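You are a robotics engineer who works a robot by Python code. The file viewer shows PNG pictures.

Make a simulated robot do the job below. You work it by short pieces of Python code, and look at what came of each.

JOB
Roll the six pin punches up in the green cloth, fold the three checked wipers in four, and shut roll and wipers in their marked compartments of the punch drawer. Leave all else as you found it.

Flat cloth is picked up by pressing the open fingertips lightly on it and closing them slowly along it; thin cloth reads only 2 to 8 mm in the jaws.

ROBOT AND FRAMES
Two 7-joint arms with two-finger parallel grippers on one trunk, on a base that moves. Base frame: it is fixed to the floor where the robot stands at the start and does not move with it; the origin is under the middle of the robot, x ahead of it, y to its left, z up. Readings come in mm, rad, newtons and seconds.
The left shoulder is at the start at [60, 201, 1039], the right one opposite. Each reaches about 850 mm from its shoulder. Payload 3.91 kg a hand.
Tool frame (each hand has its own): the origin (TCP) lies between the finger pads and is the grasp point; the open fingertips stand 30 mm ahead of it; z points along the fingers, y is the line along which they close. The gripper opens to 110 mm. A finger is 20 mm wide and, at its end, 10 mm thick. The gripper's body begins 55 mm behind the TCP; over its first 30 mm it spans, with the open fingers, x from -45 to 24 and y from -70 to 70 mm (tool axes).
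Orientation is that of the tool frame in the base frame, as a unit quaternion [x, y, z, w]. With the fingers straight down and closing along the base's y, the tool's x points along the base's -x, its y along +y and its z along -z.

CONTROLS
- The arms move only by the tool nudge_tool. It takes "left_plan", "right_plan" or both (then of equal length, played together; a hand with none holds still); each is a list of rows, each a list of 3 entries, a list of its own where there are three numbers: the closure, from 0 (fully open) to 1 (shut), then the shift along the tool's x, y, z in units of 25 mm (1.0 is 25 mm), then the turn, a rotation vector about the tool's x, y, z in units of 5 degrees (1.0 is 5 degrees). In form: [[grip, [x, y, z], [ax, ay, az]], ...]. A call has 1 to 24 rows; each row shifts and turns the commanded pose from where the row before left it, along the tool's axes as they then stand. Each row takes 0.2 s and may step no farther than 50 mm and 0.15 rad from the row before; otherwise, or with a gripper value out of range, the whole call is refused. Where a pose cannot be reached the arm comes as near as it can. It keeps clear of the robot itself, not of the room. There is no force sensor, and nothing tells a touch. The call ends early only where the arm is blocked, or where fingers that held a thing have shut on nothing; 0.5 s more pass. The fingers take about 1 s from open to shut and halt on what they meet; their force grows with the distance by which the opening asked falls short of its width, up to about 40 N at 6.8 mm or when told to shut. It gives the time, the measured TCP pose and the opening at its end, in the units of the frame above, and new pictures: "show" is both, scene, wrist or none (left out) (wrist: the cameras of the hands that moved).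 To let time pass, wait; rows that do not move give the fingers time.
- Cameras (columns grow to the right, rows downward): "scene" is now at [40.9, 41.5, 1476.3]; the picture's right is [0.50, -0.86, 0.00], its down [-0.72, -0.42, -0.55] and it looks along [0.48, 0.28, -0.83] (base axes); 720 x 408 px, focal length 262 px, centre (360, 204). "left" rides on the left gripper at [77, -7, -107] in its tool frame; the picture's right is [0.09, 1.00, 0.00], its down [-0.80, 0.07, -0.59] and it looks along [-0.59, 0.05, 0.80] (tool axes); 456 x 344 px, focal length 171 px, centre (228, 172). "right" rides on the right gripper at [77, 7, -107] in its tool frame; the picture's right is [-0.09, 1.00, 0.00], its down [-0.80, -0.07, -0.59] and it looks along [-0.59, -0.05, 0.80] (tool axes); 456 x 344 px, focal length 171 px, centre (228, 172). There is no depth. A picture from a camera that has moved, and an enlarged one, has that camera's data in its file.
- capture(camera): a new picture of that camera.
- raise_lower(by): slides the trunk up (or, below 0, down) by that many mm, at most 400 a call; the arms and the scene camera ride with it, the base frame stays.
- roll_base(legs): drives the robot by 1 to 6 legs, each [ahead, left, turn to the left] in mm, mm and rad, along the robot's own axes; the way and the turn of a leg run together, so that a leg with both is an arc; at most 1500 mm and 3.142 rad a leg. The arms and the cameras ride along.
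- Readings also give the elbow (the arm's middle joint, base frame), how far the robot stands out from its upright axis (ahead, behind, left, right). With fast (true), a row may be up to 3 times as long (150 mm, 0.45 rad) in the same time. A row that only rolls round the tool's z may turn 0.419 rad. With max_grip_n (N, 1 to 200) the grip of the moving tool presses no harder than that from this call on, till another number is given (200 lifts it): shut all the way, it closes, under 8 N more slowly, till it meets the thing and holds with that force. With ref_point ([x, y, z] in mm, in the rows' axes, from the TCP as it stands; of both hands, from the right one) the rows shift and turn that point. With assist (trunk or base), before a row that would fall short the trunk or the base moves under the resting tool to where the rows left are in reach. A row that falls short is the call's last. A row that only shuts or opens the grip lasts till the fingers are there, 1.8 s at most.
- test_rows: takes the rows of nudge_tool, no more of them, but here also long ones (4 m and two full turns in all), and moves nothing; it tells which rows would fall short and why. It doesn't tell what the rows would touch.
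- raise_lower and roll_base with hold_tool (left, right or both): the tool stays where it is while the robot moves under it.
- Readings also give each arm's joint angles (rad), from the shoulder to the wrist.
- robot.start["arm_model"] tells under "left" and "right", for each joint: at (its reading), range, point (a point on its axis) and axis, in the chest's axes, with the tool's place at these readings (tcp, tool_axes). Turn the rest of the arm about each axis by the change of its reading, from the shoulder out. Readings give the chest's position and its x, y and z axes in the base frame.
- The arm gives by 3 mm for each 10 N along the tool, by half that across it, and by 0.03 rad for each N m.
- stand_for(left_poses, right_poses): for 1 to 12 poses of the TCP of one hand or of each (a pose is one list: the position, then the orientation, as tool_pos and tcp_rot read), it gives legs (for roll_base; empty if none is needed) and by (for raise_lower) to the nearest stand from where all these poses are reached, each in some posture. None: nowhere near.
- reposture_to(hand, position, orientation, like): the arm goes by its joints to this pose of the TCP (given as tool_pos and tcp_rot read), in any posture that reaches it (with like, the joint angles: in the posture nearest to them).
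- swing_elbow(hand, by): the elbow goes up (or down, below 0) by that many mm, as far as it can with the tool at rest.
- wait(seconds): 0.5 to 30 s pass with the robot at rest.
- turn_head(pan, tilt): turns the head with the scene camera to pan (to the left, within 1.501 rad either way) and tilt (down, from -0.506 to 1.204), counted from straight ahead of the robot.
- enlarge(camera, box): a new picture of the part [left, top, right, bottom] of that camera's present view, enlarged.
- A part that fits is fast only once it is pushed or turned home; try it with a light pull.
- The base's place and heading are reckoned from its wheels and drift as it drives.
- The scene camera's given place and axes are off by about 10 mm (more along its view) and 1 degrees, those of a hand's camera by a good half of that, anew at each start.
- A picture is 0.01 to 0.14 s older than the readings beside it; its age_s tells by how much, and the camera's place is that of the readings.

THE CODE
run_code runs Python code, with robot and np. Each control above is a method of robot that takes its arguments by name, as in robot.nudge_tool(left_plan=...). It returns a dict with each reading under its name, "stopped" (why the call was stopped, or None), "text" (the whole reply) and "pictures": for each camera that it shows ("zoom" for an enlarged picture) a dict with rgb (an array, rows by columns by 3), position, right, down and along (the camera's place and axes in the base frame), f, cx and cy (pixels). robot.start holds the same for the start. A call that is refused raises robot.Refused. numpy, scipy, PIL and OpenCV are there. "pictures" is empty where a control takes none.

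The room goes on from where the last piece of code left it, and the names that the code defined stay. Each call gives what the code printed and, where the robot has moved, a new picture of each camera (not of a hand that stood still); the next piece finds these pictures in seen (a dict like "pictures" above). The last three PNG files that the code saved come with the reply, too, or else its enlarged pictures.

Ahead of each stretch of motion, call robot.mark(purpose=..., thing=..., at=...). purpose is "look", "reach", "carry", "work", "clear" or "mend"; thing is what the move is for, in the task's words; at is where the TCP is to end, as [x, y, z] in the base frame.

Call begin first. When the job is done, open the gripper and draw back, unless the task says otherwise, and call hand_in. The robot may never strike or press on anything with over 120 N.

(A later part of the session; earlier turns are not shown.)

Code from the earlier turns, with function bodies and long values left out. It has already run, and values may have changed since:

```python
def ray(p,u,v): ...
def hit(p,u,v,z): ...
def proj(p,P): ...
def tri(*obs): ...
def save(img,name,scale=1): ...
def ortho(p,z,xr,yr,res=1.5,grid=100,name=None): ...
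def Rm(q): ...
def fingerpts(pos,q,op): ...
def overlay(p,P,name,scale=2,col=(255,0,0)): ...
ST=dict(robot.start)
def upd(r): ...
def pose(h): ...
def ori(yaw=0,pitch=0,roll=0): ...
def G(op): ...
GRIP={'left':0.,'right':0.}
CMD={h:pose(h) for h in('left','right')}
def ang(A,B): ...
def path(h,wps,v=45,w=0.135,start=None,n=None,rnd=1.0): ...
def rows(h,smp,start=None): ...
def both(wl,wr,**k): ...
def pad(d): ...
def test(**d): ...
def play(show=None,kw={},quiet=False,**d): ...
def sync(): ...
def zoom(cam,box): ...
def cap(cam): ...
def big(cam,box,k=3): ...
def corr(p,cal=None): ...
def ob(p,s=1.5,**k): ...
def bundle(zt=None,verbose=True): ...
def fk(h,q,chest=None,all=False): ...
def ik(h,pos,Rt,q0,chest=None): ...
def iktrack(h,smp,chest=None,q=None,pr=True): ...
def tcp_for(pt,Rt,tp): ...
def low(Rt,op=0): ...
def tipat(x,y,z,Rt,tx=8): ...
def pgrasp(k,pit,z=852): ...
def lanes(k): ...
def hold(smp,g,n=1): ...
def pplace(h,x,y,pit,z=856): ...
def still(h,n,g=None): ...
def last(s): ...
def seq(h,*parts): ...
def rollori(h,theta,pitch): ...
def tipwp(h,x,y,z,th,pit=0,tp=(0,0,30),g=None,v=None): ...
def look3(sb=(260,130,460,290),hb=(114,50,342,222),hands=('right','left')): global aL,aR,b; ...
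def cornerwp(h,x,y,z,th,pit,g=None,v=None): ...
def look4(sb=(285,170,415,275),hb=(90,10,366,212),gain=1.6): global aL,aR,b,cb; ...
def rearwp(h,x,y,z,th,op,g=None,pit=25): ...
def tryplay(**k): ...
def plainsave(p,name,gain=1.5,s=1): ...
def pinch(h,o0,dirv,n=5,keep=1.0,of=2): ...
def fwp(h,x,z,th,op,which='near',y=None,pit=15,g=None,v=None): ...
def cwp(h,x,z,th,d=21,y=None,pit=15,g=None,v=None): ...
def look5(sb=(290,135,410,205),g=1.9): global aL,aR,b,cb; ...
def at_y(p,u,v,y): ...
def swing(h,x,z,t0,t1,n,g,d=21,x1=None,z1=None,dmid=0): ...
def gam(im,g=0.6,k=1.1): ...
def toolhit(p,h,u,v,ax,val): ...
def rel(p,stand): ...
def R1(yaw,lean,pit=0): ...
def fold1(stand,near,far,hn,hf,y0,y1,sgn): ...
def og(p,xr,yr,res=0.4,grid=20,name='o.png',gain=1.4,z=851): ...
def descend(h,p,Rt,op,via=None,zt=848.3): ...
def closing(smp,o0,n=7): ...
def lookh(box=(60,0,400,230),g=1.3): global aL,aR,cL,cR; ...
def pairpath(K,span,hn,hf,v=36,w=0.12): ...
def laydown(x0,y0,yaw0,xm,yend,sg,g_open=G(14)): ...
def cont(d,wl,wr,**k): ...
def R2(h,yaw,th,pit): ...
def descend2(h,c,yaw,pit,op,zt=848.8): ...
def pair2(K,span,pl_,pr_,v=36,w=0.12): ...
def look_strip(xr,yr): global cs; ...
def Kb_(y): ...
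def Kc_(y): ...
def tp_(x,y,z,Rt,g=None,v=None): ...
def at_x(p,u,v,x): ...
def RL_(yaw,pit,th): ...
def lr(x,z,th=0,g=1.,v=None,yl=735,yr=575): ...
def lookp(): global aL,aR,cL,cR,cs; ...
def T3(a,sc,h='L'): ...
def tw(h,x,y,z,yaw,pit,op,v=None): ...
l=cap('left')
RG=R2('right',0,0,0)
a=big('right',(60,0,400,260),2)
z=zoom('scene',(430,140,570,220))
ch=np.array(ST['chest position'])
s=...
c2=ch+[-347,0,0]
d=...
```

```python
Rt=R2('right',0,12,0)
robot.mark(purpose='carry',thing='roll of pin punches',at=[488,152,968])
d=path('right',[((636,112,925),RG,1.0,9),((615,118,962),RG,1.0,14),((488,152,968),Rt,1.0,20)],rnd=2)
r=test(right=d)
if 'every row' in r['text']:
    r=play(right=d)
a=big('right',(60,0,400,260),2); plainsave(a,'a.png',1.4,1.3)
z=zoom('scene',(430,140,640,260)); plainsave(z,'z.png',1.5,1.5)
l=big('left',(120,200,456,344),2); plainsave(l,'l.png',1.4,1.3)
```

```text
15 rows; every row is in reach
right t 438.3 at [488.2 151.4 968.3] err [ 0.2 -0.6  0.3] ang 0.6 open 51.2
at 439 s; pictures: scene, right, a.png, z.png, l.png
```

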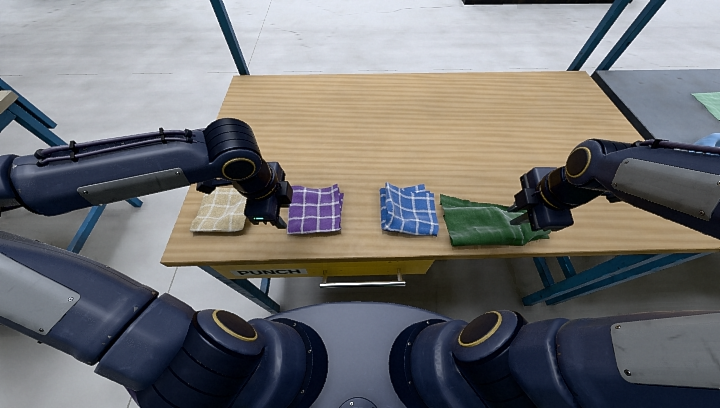

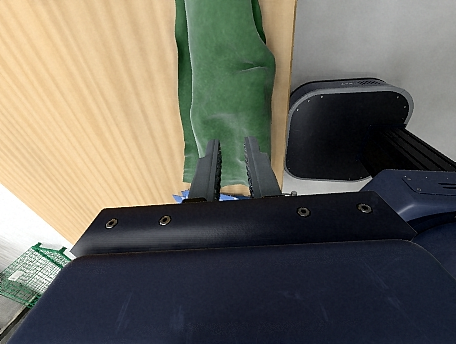

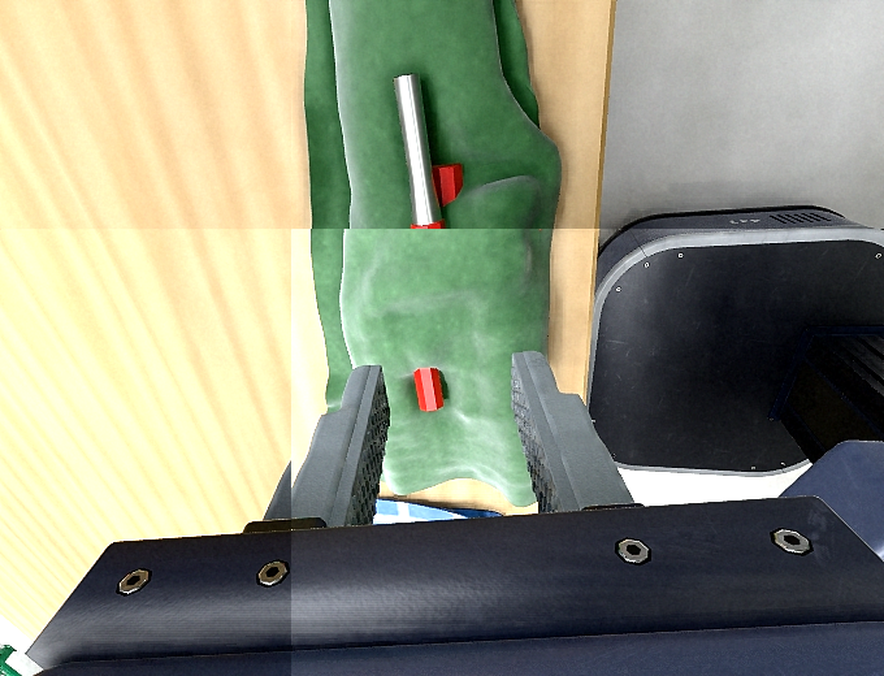

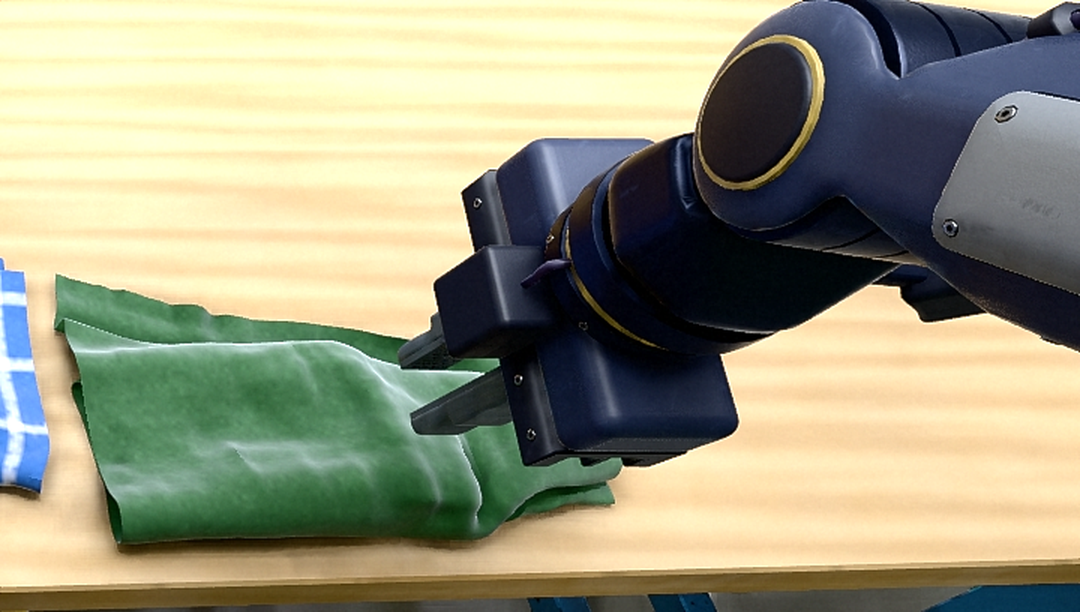

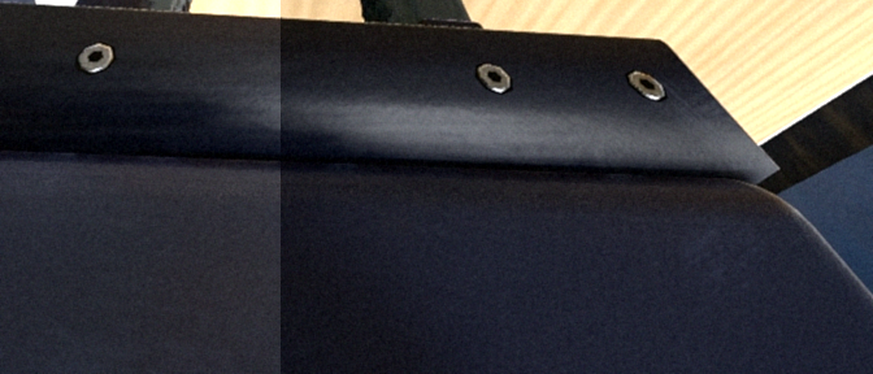

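```python
r=upd(robot.wait(seconds=0.5)); print(ST['right_opening'],ST['time'])
a=big('right',(100,0,356,220),4); plainsave(a,'a.png',1.3,1)
z=zoom('scene',(425,170,575,255)); plainsave(z,'z.png',1.5,1.6)
ca=corr(a); og(ca,(420,620),(-20,320),res=0.35,name='o.png',gain=1.3,z=858);
```

```text
0.0 439.7
at 440 s; pictures: scene, right, a.png, z.png, o.png
```

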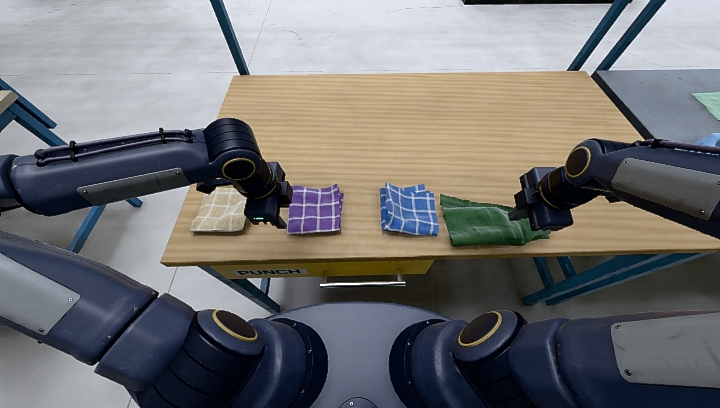

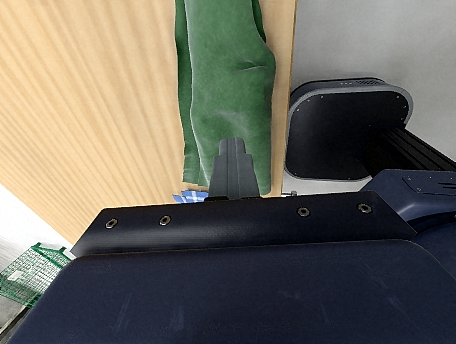

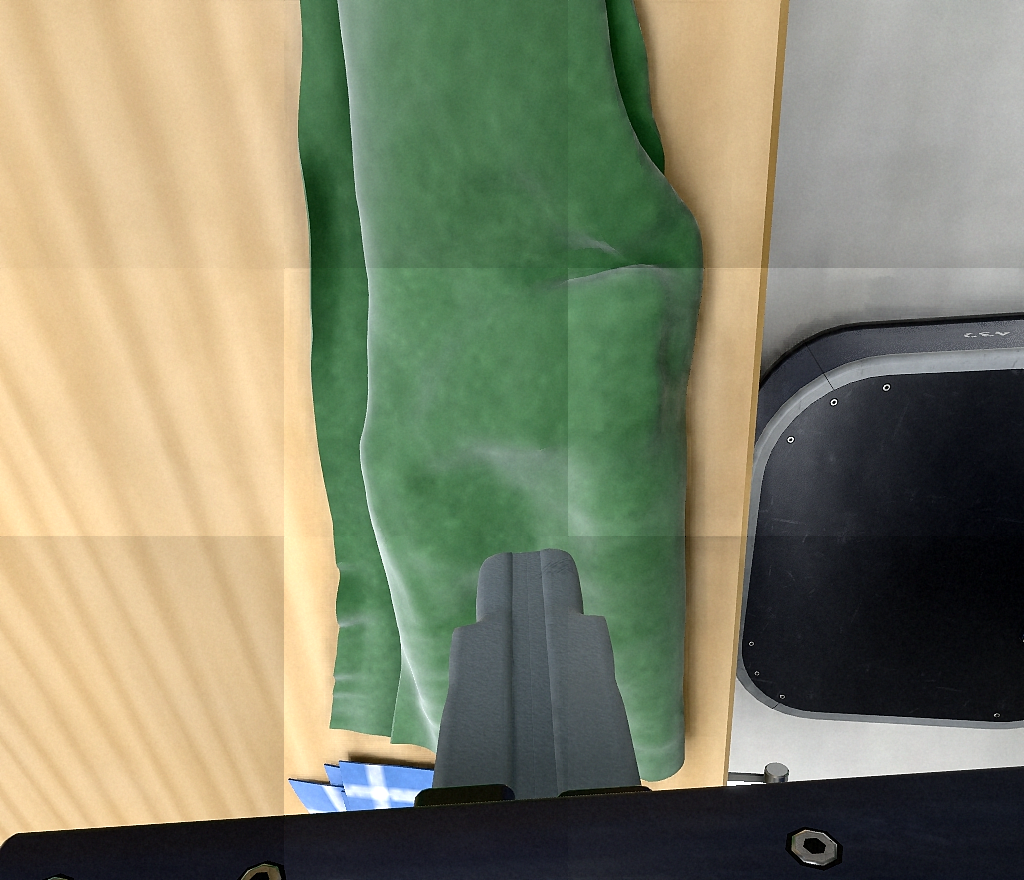

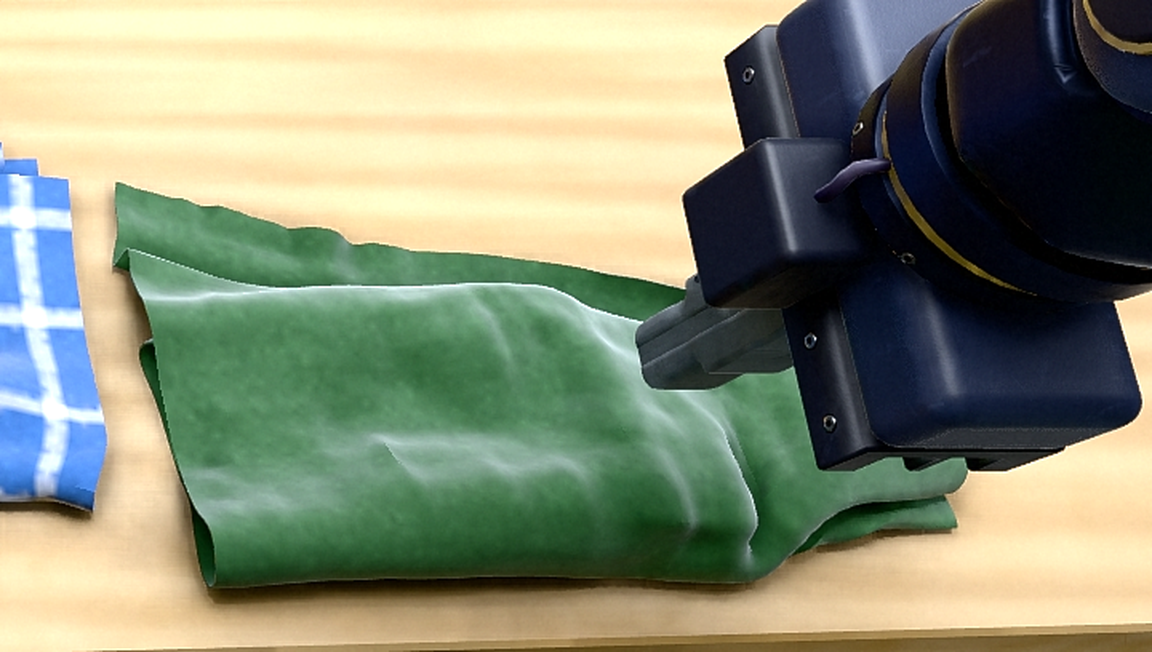

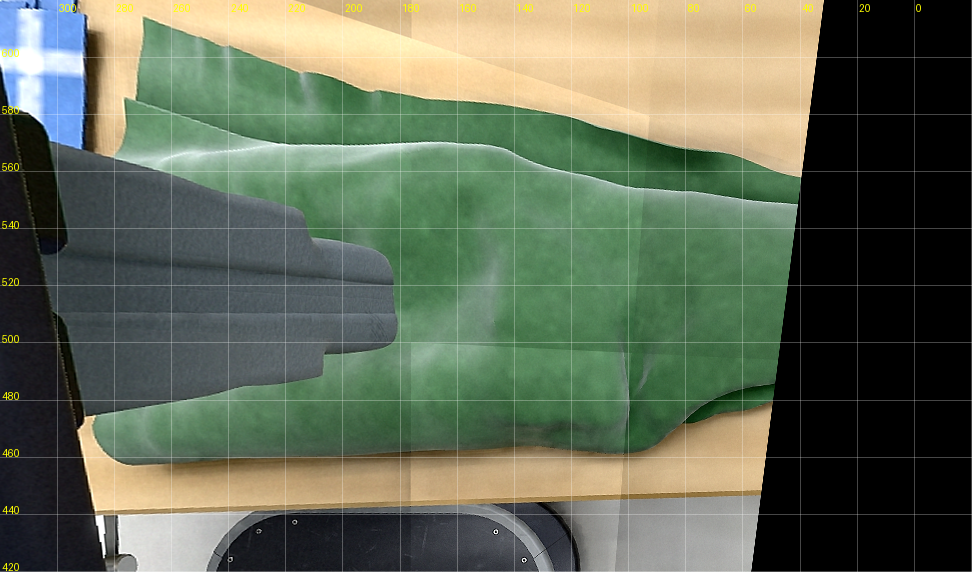

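```python
sync();GRIP['right']=1.0
s0=cap('scene')
c2=ch+[-347,-97,0]
for th in(35,38):
  for yh in(450,485):
    Rt=R2('left',1.75,th,0)
    st=(CMD['left'][0]+[-347,-97,0],CMD['left'][1],0.6)
    d=path('left',[((340,yh,810),Rt,0.6),((393,yh,755),Rt,0.6)],start=st)
    q=iktrack('left',d,chest=c2)
    d2=path('left',[((93,yh-9,755),Rt,1)],start=d[-1])
    q=iktrack('left',d2,chest=c2,q=q)
robot.mark(purpose='reach',thing='punch drawer handle',at=[393,485,755])
r=upd(robot.roll_base(legs=[[-347,-97,0]]));sync();print(r['text'])
```

```text
left q [0.33, 1.43, 0.83, 1.59, -2.23, 1.06, -0.0] err 0.0 margin 0.45 elbow [ 179.   715.1 1048.8]
left q [0.23, 1.67, 0.71, 2.43, -2.51, 1.82, 0.79] err 0.0 margin 0.18 elbow [190.2 655.8 982.4]
left q [0.43, 1.4, 0.85, 1.64, -2.25, 1.03, -0.05] err 0.0 margin 0.45 elbow [ 165.8  745.9 1046.9]
left q [0.39, 1.65, 0.66, 2.5, -2.62, 1.83, 0.71] err 0.0 margin 0.15 elbow [174.  708.3 970.7]
left q [0.34, 1.43, 0.82, 1.62, -2.32, 1.07, 0.06] err 0.0 margin 0.45 elbow [ 178.7  716.2 1045.5]
left q [0.23, 1.71, 0.68, 2.43, -2.57, 1.89, 0.8] err 0.0 margin 0.11 elbow [188.6 650.3 969.1]
left q [0.44, 1.41, 0.84, 1.66, -2.34, 1.04, 0.01] err 0.0 margin 0.45 elbow [ 165.   747.6 1042.9]
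left q [0.4, 1.69, 0.63, 2.51, -2.7, 1.89, 0.71] err 0.0 margin 0.11 elbow [172.2 703.6 956.7]
time: 441.2
left_tool_pos: [492.3, 663.5, 966.1]
left_tcp_rot: [0.707, 0.704, 0.016, 0.055]
left_opening: 40.5
left_joint angles: [0.956, 0.712, 1.576, 2.21, -1.058, 1.325, -0.438]
left_elbow: [337.0, 953.0, 1218.0]
right_tool_pos: [488.1, 151.7, 968.1]
right_tcp_rot: [-0.703, 0.704, -0.075, 0.074]
right_opening: 0.0
right_joint angles: [0.862, -0.037, 0.496, 2.173, -0.353, 0.702, -1.735]
right_elbow: [200.0, 186.0, 1360.0]
trunk travel left (down, up): [-483.0, 107.0]
robot x, y, heading: [147.4, 497.3, 0.0]
stands out: [390.0, 290.0, 530.0, 440.0]
chest position: [149.8, 494.6, 1039.3]
chest axes: [[1.0, -0.0024, -0.0012], [0.0024, 1.0, 0.0], [0.0012, 0.0, 1.0]]
head pan, tilt: [0.002, 1.0]
stopped in leg 1: the held thing left the tool; the commanded pose is now the measured one
at 441 s; pictures: scene
```

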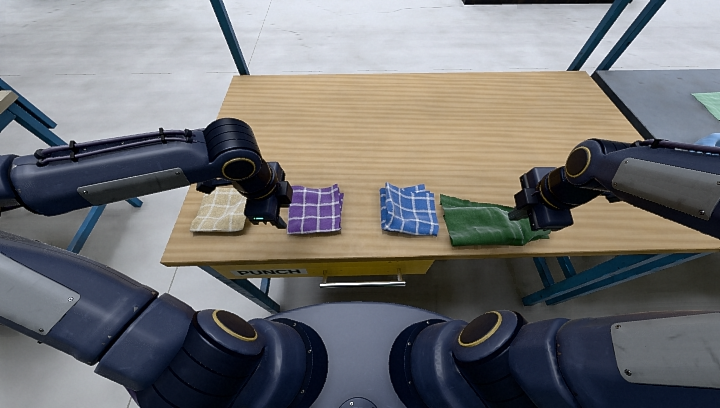

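```python
robot.mark(purpose='reach',thing='punch drawer handle',at=[393,470,755])
r=upd(robot.roll_base(legs=[[-347,-97,0]]));sync();print(r['text'])
s1=cap('scene')
z=zoom('scene',(230,120,410,222)); plainsave(z,'z.png',1.5,1.6)
l=cap('left');plainsave(l,'l.png',1.3,2)
```

```text
time: 443.7
left_tool_pos: [151.1, 568.3, 965.9]
left_tcp_rot: [0.708, 0.704, 0.016, 0.055]
left_opening: 40.5
left_joint angles: [0.956, 0.712, 1.576, 2.21, -1.058, 1.325, -0.438]
left_elbow: [-4.0, 858.0, 1218.0]
right_tool_pos: [146.0, 56.4, 967.9]
right_tcp_rot: [-0.702, 0.704, -0.075, 0.073]
right_opening: 0.0
right_joint angles: [0.862, -0.038, 0.496, 2.173, -0.353, 0.702, -1.737]
right_elbow: [-143.0, 91.0, 1360.0]
trunk travel left (down, up): [-483.0, 107.0]
robot x, y, heading: [-192.9, 398.0, -0.009]
stands out: [390.0, 290.0, 530.0, 440.0]
chest position: [-191.7, 399.9, 1039.3]
chest axes: [[1.0, -0.0041, -0.0017], [0.0041, 1.0, -0.0001], [0.0017, 0.0001, 1.0]]
head pan, tilt: [0.002, 1.0]
at 444 s; pictures: scene, right, left, z.png, l.png
```

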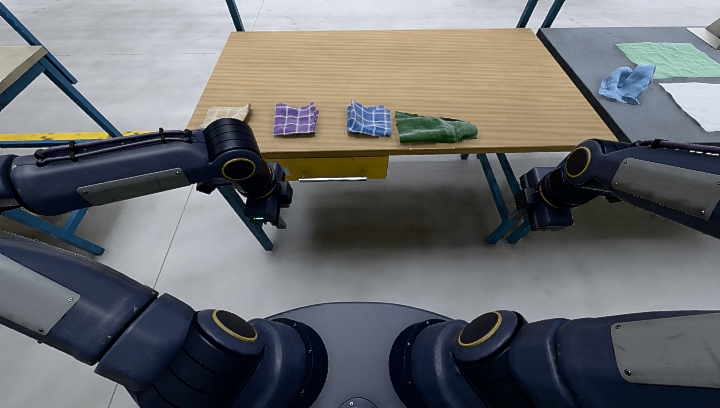

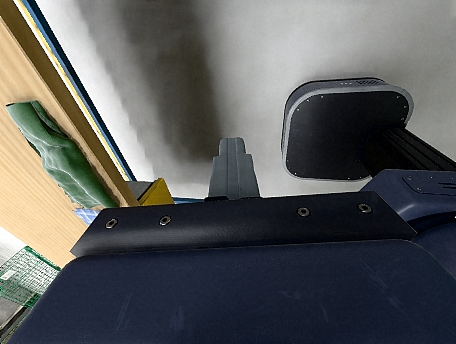

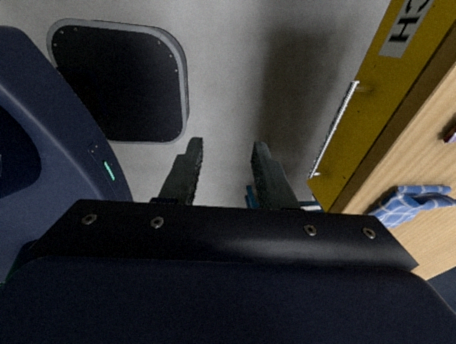

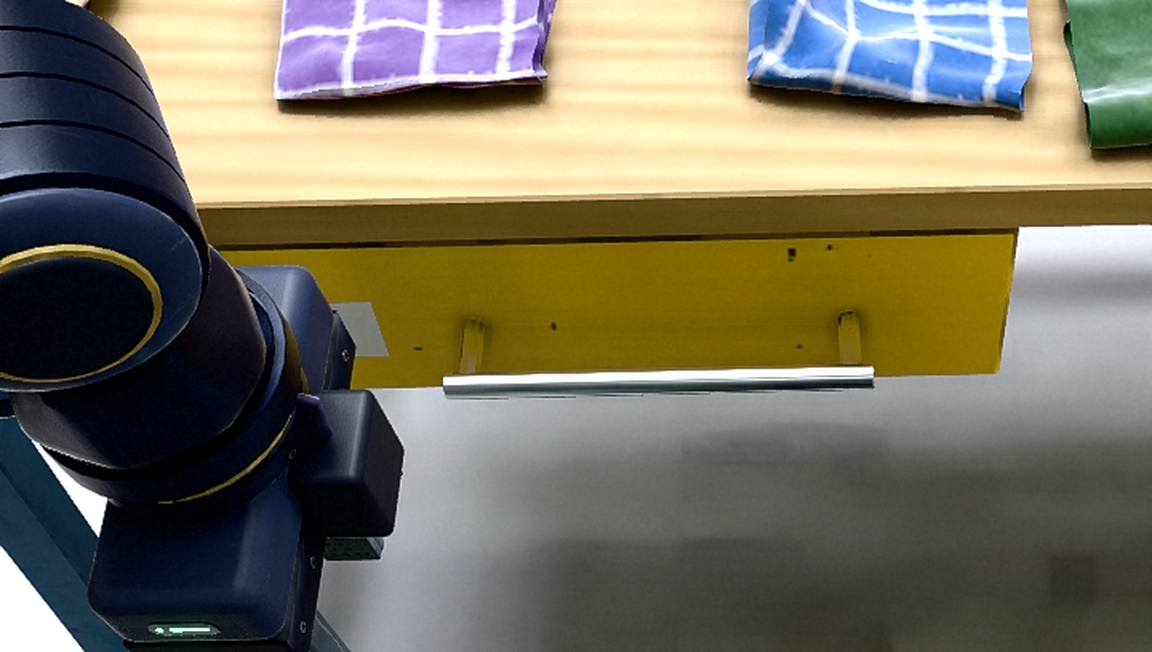

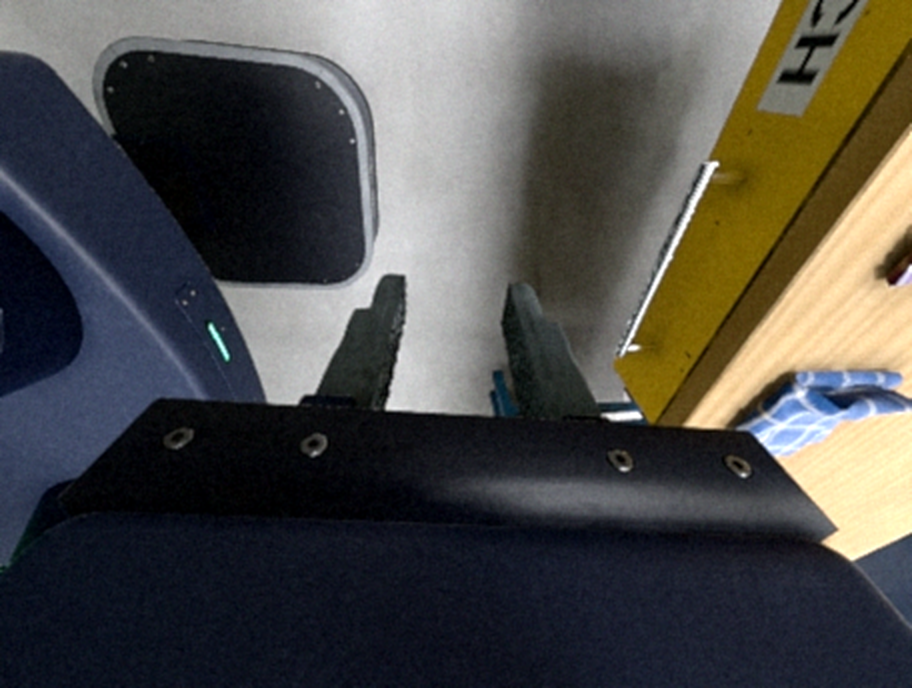

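```python
cz=corr(z);cl=corr(l)
A,eA=tri((cz,444/1.6,387/1.6),(cl,710/2,163/2));B,eB=tri((cz,873/1.6,377/1.6),(cl,620/2,355/2))
print(A,eA,B,eB, hit(cz,444/1.6,387/1.6,750),hit(cz,873/1.6,377/1.6,750))
RH=R2('left',1.5,38,0)
bar=np.array([397,480,750.]);pre=bar-RH[:,2]*95
robot.mark(purpose='reach',thing='punch drawer handle',at=bar.tolist())
d=path('left',[(pre,RH,G(38))],v=40)
r=test(left=d)
if 'every row' in r['text']: r=play(left=d)
l2=big('left',(110,20,380,230),3);plainsave(l2,'l.png',1.6,1.2)
cl2=corr(l2);print(proj(cl2,[A,B,bar])*1.2)
z2=zoom('scene',(230,120,410,222)); plainsave(z2,'z.png',1.5,1.6)
```

```text
[394.3 597.3 752.1] [0.3, 0.3] [402.1 374.7 751.8] [0.4, 0.4] [395.6 597.8 750. ] [402.9 374.6 750. ]
8 rows; every row is in reach
left t 446.3 at [337.8 479.8 825.1] err [-0.7  1.3  0.2] ang 0.3 open 37.5
[[ 475.2 -157. ]
 [ 409.5  618.7]
 [ 422.7  377.1]]
at 446 s; pictures: scene, left, l.png, z.png
```

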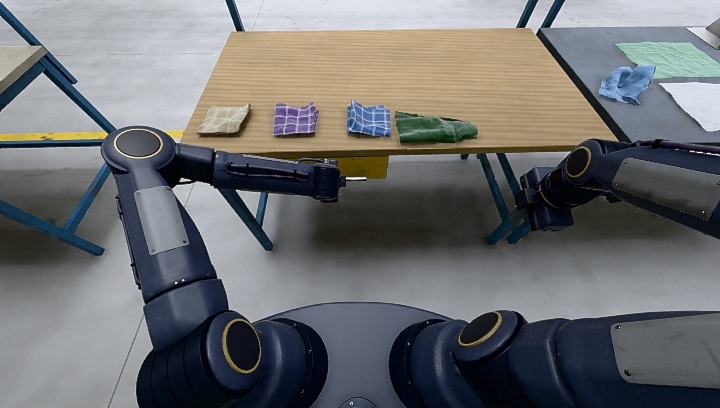

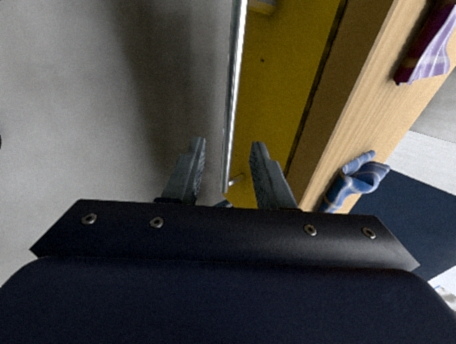

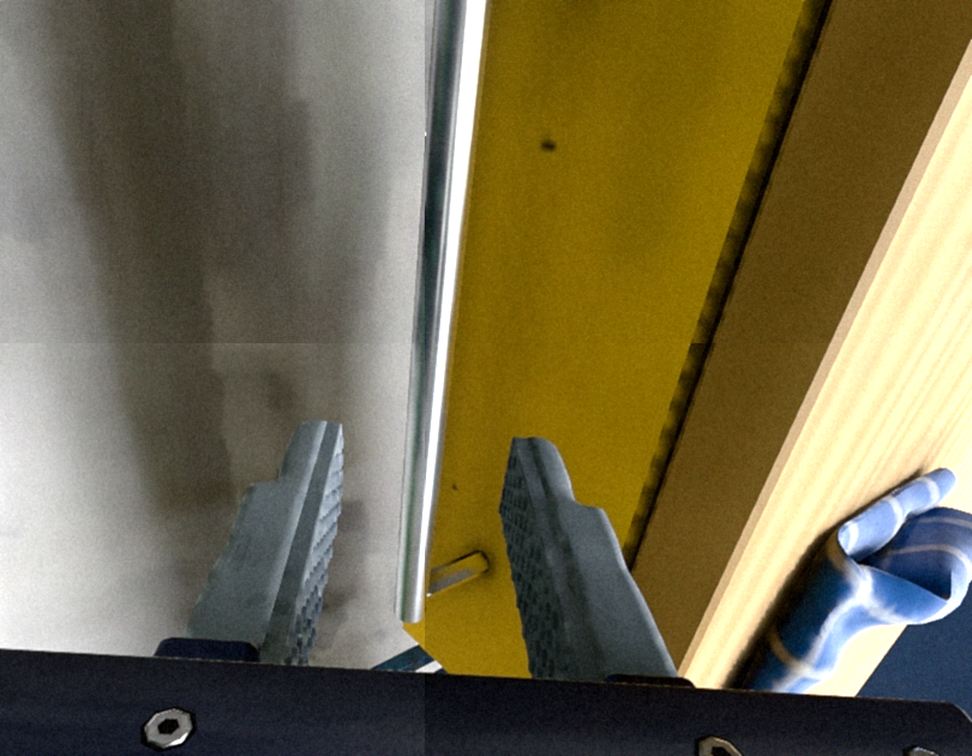

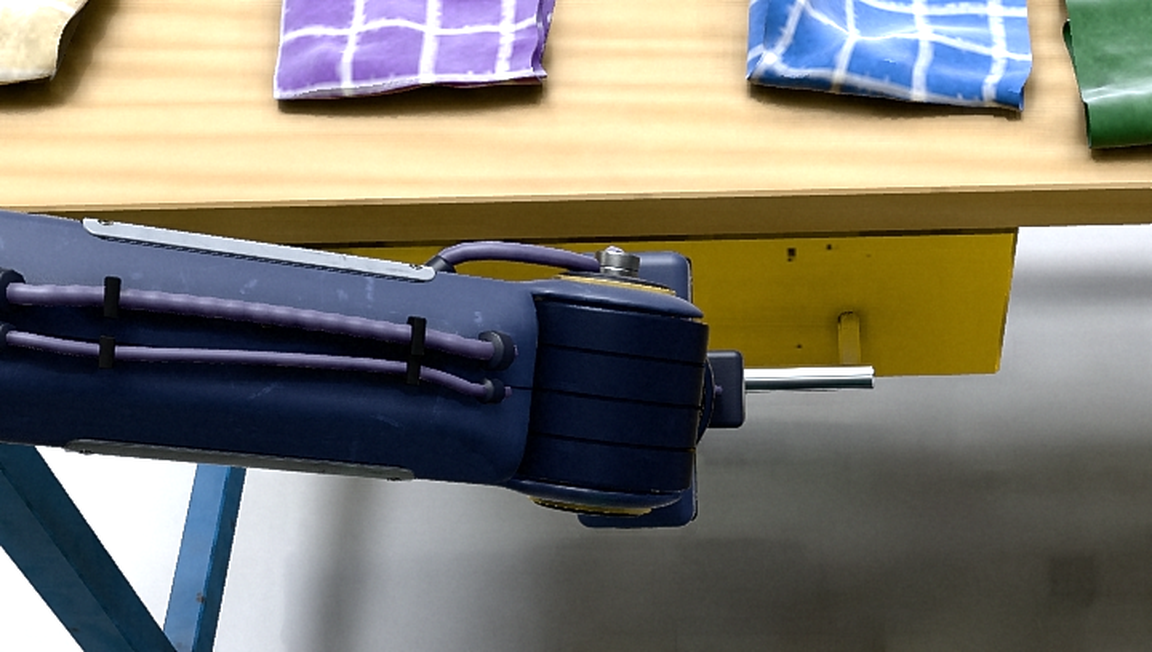

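```python
cz2=corr(z2)
F,eF=tri((cz2,848/1.6,318/1.6),(cl2,482/1.2,562/1.2));B2,eB=tri((cz2,873/1.6,377/1.6),(cl2,409/1.2,620/1.2));print(F,eF,B2,eB)
DA=np.array([np.cos(np.radians(1.9)),np.sin(np.radians(1.9)),0]);DL=np.array([-DA[1],DA[0],0])
bar=B2+DL*106; print('bar',bar,'gap',(F-B2)@DA)
RH=R2('left',1.9,38,0);g0=bar-RH[:,2]*7
tipfar=max(((g0+RH@np.array([0,s*28,30]))-F)@DA for s in(-1,1));print('far tip to face',tipfar)
assert tipfar<-2 and abs(bar[0]-398.5)<4 and abs(bar[2]-752)<4
robot.mark(purpose='reach',thing='punch drawer handle',at=g0.tolist())
d=path('left',[(g0-RH[:,2]*25,RH,G(36),30),(g0,RH,G(36),12)])
d=hold(d,1.0,1)
r=play(left=d)
robot.mark(purpose='work',thing='punch drawer',at=(g0-DA*40).tolist())
d=path('left',[(g0-DA*40,RH,1.0)],v=8)
r=play(left=d)
z2=zoom('scene',(230,120,410,222)); plainsave(z2,'z.png',1.5,1.6)
```

```text
[443.6 387.2 748.9] [0.5, 0.5] [401.3 374.3 751.9] [0.3, 0.3]
bar [397.8 480.3 751.9] gap 42.68679689626748
far tip to face -6.462281862789097
left t 448.5 at [393.3 481.5 758.2] err [-0.2  1.4  0.8] ang 0.3 open 13.8
left t 450.4 at [355.3 480.3 758.2] err [1.8 1.5 0.8] ang 0.5 open 13.8
at 450 s; pictures: scene, left, z.png
```

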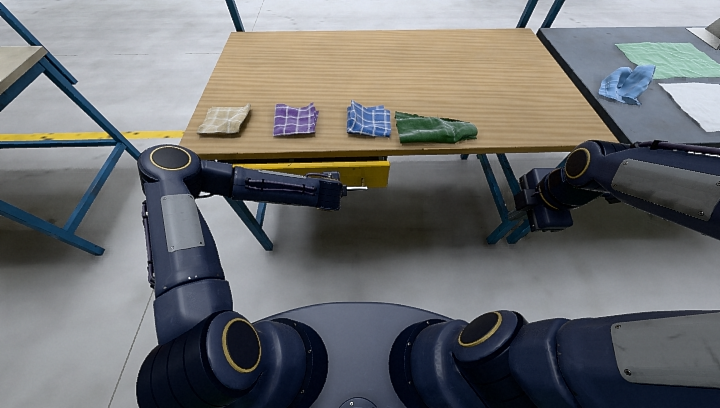

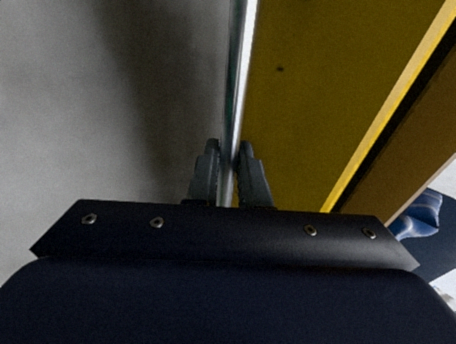

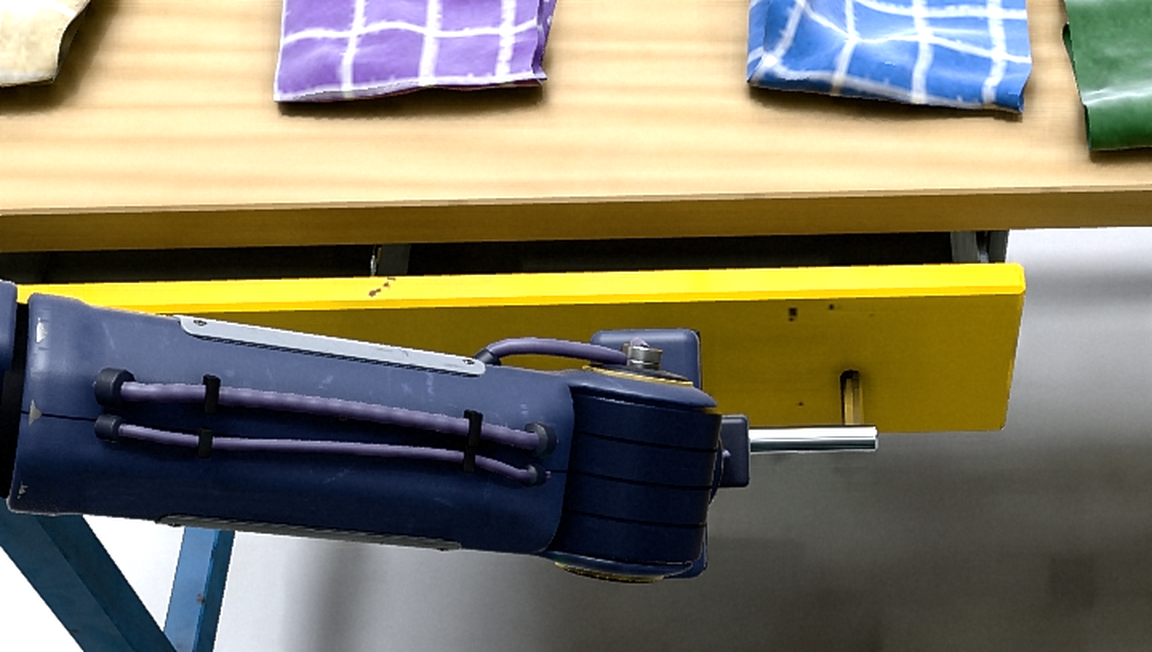

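```python
robot.mark(purpose='work',thing='punch drawer',at=(g0-DA*200).tolist())
d=path('left',[(g0-DA*200,RH,1.0)],v=20)
r=test(left=d)
if 'every row' in r['text']: r=play(left=d)
z2=zoom('scene',(190,130,410,255)); plainsave(z2,'z.png',1.6,1.6)
print(ST['left_joint angles'],ST['left_elbow'])
```

```text
9 rows; every row is in reach
left t 452.5 at [195.2 475.4 758.2] err [1.6 1.9 0.8] ang 1.0 open 13.8
[0.408, 1.445, 0.716, 2.302, -2.573, 1.527, 0.56] [175.0, 739.0, 1033.0]
at 452 s; pictures: scene, left, z.png
```

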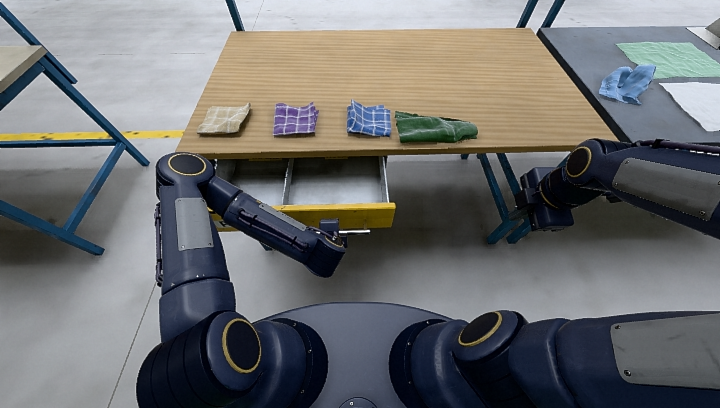

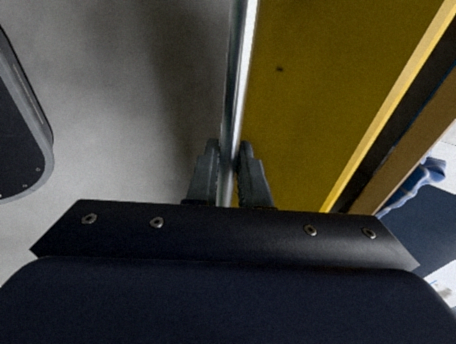

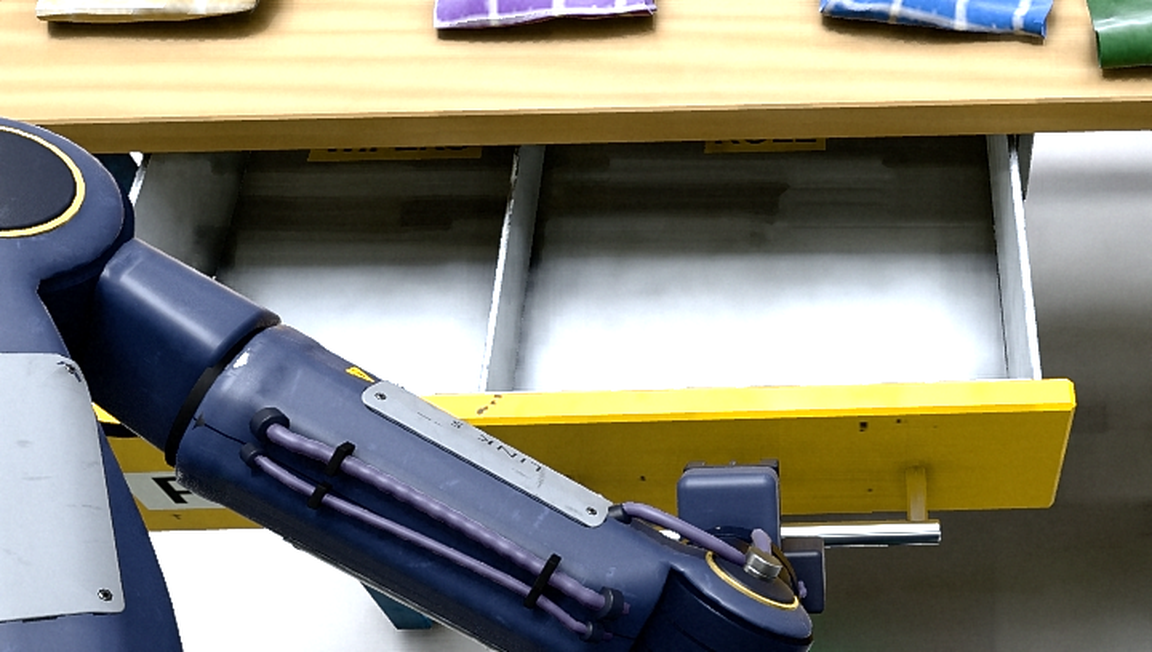

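```python
robot.mark(purpose='work',thing='punch drawer',at=(g0-DA*300).tolist())
for s in(250,275,300):
    d=path('left',[(g0-DA*s,RH,1.0)],v=12 if s==250 else 9)
    r=test(left=d)
    if 'every row' not in r['text']: break
    r=play(left=d)
    if (pose('left')[0]-CMD['left'][0])@DA>3.2: break
z2=zoom('scene',(170,140,410,276)); plainsave(z2,'z.png',1.4,1.6)
print(ST['left_joint angles'],ST['left_elbow'])
```

```text
6 rows; every row is in reach
left t 454.0 at [145.6 473.8 758.2] err [2.  2.  0.8] ang 0.9 open 13.8
4 rows; left hand would fall short: row 3, 4 (row 3: the arm would meet the robot's body; short by 8.0 mm and 0.0 rad; the last pose is in reach with the trunk moved by -50.0 mm; with assist the robot looks for a place from which the rows are in reach)
[0.337, 1.518, 0.654, 2.414, -2.599, 1.686, 0.709] [186.0, 711.0, 1018.0]
at 454 s; pictures: scene, left, z.png
```

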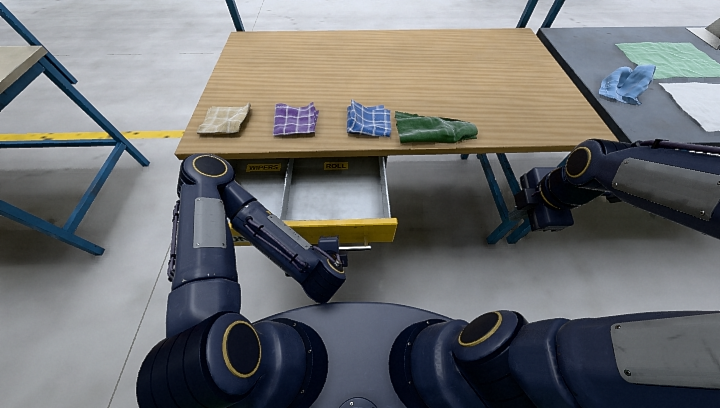

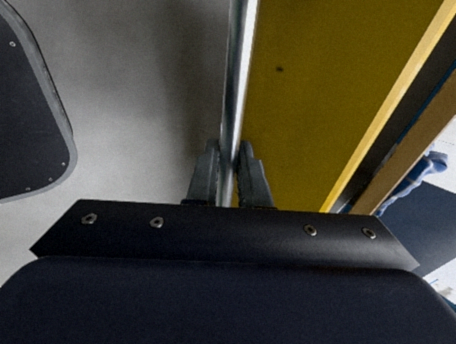

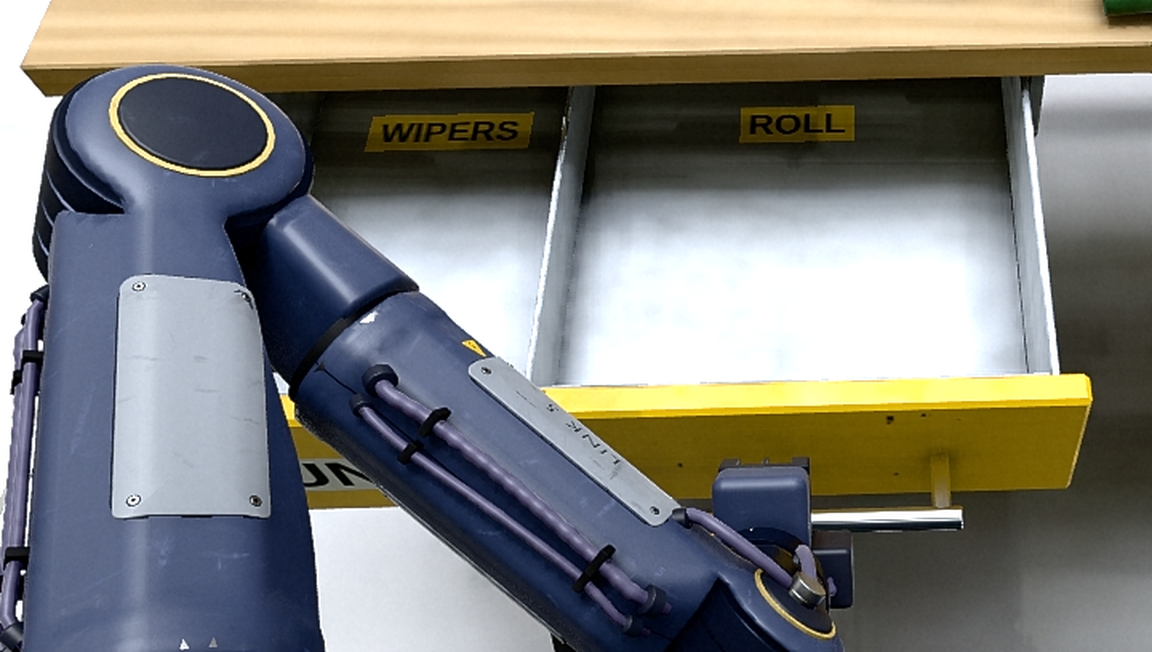

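```python
z250=corr(z2)
sb=big('scene',(200,140,410,260),5);plainsave(sb,'s.png',1.25,1.1)
rb=big('right',(0,60,260,260),3);plainsave(rb,'r.png',1.4,1.2)
lb=big('left',(200,0,456,240),3);plainsave(lb,'l.png',1.6,1.1)
```

```text
at 454 s; pictures: s.png, r.png, l.png
```

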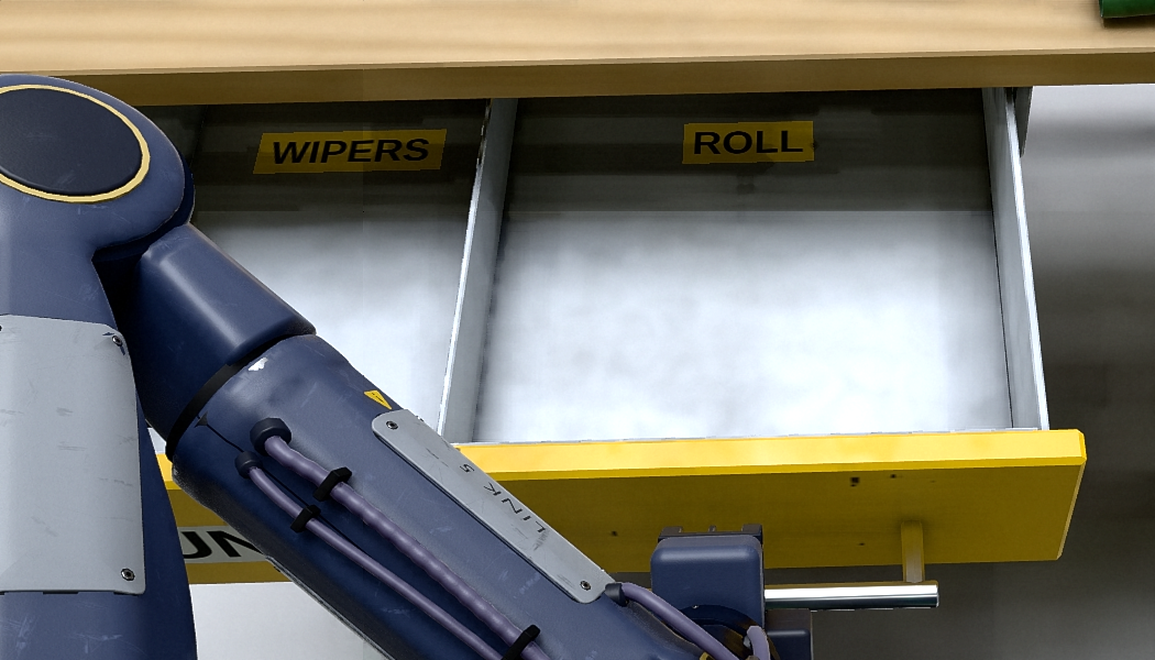

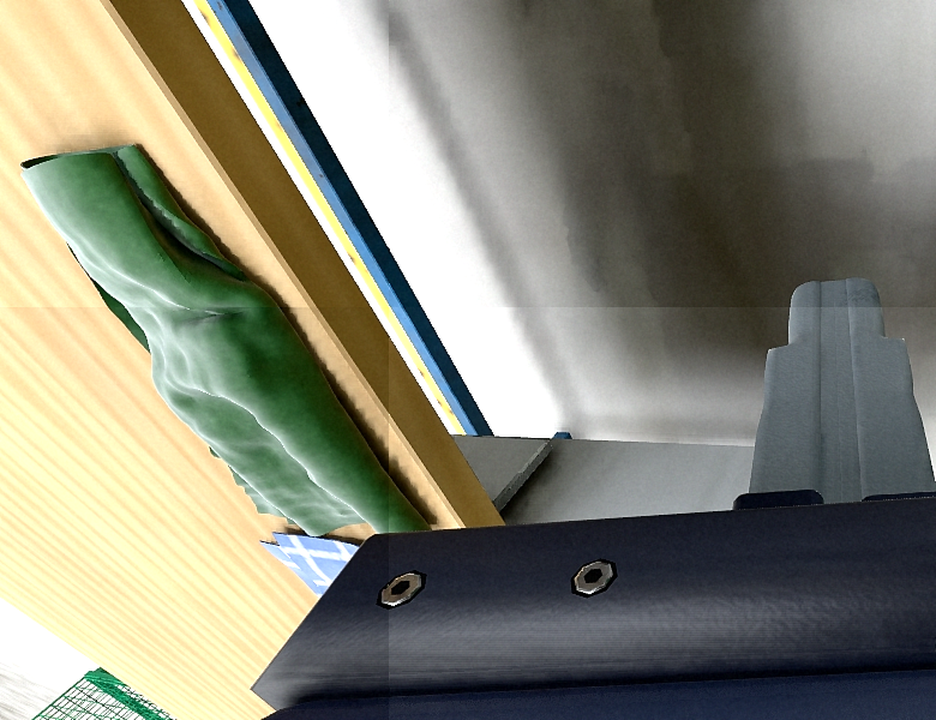

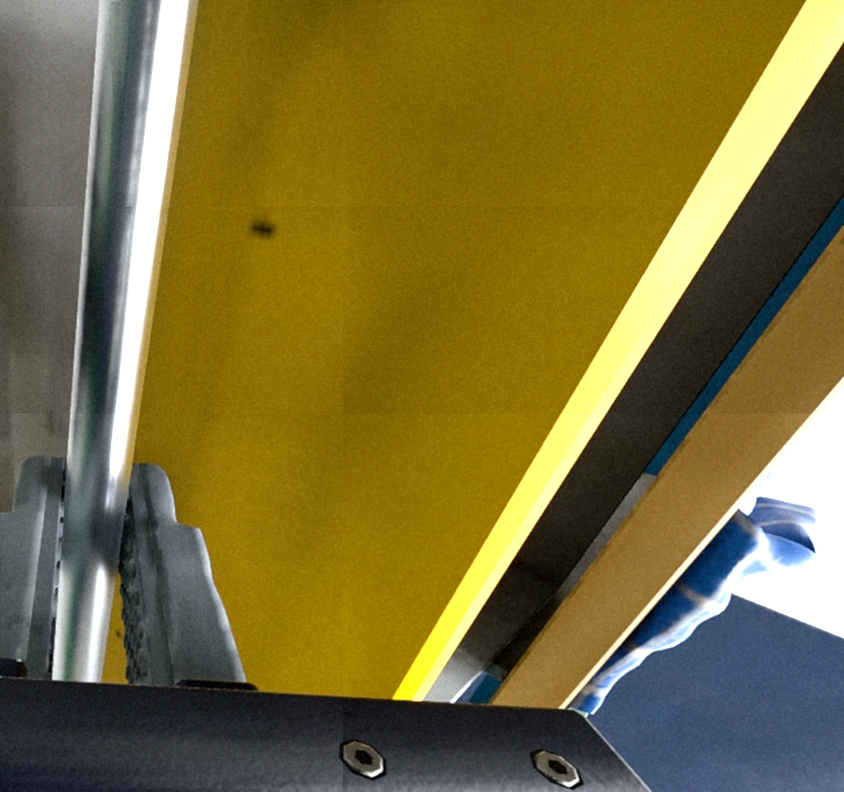

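```python
cs=corr(sb);k=1.1
print('cam',cs['position'])
def on_face(u,v,off=0):
    o,d=ray(cs,u/k,v/k);P=F-DA*248+DA*off
    return o+d*((P-o)@DA)/(d@DA)
print('face top right',on_face(1086,461),'bottom right',on_face(1062,558), 'post',on_face(911,524))
zt=on_face(1086,461)[2]
print('top back edge',hit(cs,1079/k,429/k,zt))
# right wall: floor line and top line
for z in(690,700,710): print(z,'floor R',hit(cs,1012/k,428/k,z),hit(cs,983/k,90/k,z),' div R',hit(cs,473/k,440/k,z),hit(cs,518/k,99/k,z),'L',hit(cs,198/k,108/k,z), 'lab',hit(cs,749/k,142/k,z),hit(cs,350/k,151/k,z))
for z in(760,770,780,790,800): print(z,'top R in',hit(cs,1041/k,428/k,z),'out',hit(cs,1050/k,428/k,z),' div top',hit(cs,443/k,425/k,z),hit(cs,490/k,100/k,z))
crb=corr(rb)
print('side bottom',at_y(crb,700/1.2,443/1.2,308)[0],at_y(crb,560/1.2,439/1.2,314)[0])
print('bench edge',hit(cs,600/k,61/k,850),hit(cs,1100/k,48/k,850), at_x(cs,600/k,97/k,432))
```

```text
cam [-135.   399.4 1445.5]
face top right [198.6 294.3 815.6] bottom right [198.6 293.2 699.1] post [195.7 379.4 749.2]
top back edge [216.7 296.5 815.6]
690 floor R [287.4 316.2 690. ] [558.7 323.1 690. ]  div R [278.5 638.5 690. ] [549.1 647.8 690. ] L [540.  868.2 690. ] lab [510.6 485.  690. ] [501.7 755.5 690. ]
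700 floor R [281.8 317.3 700. ] [549.5 324.1 700. ]  div R [273.  635.4 700. ] [540.1 644.5 700. ] L [531.1 862.  700. ] lab [502.1 483.8 700. ] [493.3 750.8 700. ]
710 floor R [276.2 318.4 710. ] [540.4 325.1 710. ]  div R [267.6 632.2 710. ] [531.  641.2 710. ] L [522.1 855.8 710. ] lab [493.6 482.7 710. ] [484.9 746.1 710. ]
760 top R in [248.3 308.1 760. ] out [248.3 303.1 760. ]  div top [249.5 634.1 760. ] [484.8 642.4 760. ]
770 top R in [242.7 309.4 770. ] out [242.7 304.6 770. ]  div top [243.9 630.7 770. ] [475.8 638.8 770. ]
780 top R in [237.1 310.7 780. ] out [237.1 306.  780. ]  div top [238.3 627.3 780. ] [466.7 635.3 780. ]
790 top R in [231.5 312.1 790. ] out [231.5 307.4 790. ]  div top [232.6 623.8 790. ] [457.7 631.7 790. ]
800 top R in [225.9 313.4 800. ] out [225.9 308.8 800. ]  div top [227.  620.4 800. ] [448.7 628.2 800. ]
side bottom [336.8 308.  708.7] [473.8 314.  709.1]
bench edge [432.7 553.1 850. ] [443.8 271.9 850. ] [432.  557.6 821.2]
at 454 s; pictures: none, as the robot has not moved
```

```python
for th in(38,28,22):
  for s in(290,325):
    Rt=R2('left',1.9,th,0);p=bar-DA*s-Rt[:,2]*7
    print(th,s,end=' ');r=test(left=path('left',[(p,Rt,1.0)],v=12))
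```

```text
38 290 5 rows; left hand would fall short: row 2, 3, 4, 5 (row 2: the arm would meet the robot's body; short by 4.0 mm and 0.0 rad; the last pose is in reach with the trunk moved by -50.0 mm; with assist the robot looks for a place from which the rows are in reach)
38 325 8 rows; left hand would fall short: row 2, 3, 4, 5, 6, 7, 8 (row 2: the arm would meet the robot's body; short by 4.0 mm and 0.0 rad; the last pose is in reach with the trunk moved by -150.0 mm; with assist the robot looks for a place from which the rows are in reach)
28 290 5 rows; every row is in reach
28 325 8 rows; left hand would fall short: row 4, 5, 6, 7, 8 (row 4: the arm would meet the robot's body; short by 11.0 mm and 0.017 rad; the last pose is in reach with the trunk moved by -100.0 mm; with assist the robot looks for a place from which the rows are in reach)
22 290 5 rows; every row is in reach
22 325 8 rows; left hand would fall short: row 6, 7, 8 (row 6: the arm would meet the robot's body; short by 4.0 mm and 0.017 rad; the last pose is in reach with the trunk moved by -100.0 mm; with assist the robot looks for a place from which the rows are in reach)
at 454 s; pictures: scene
```

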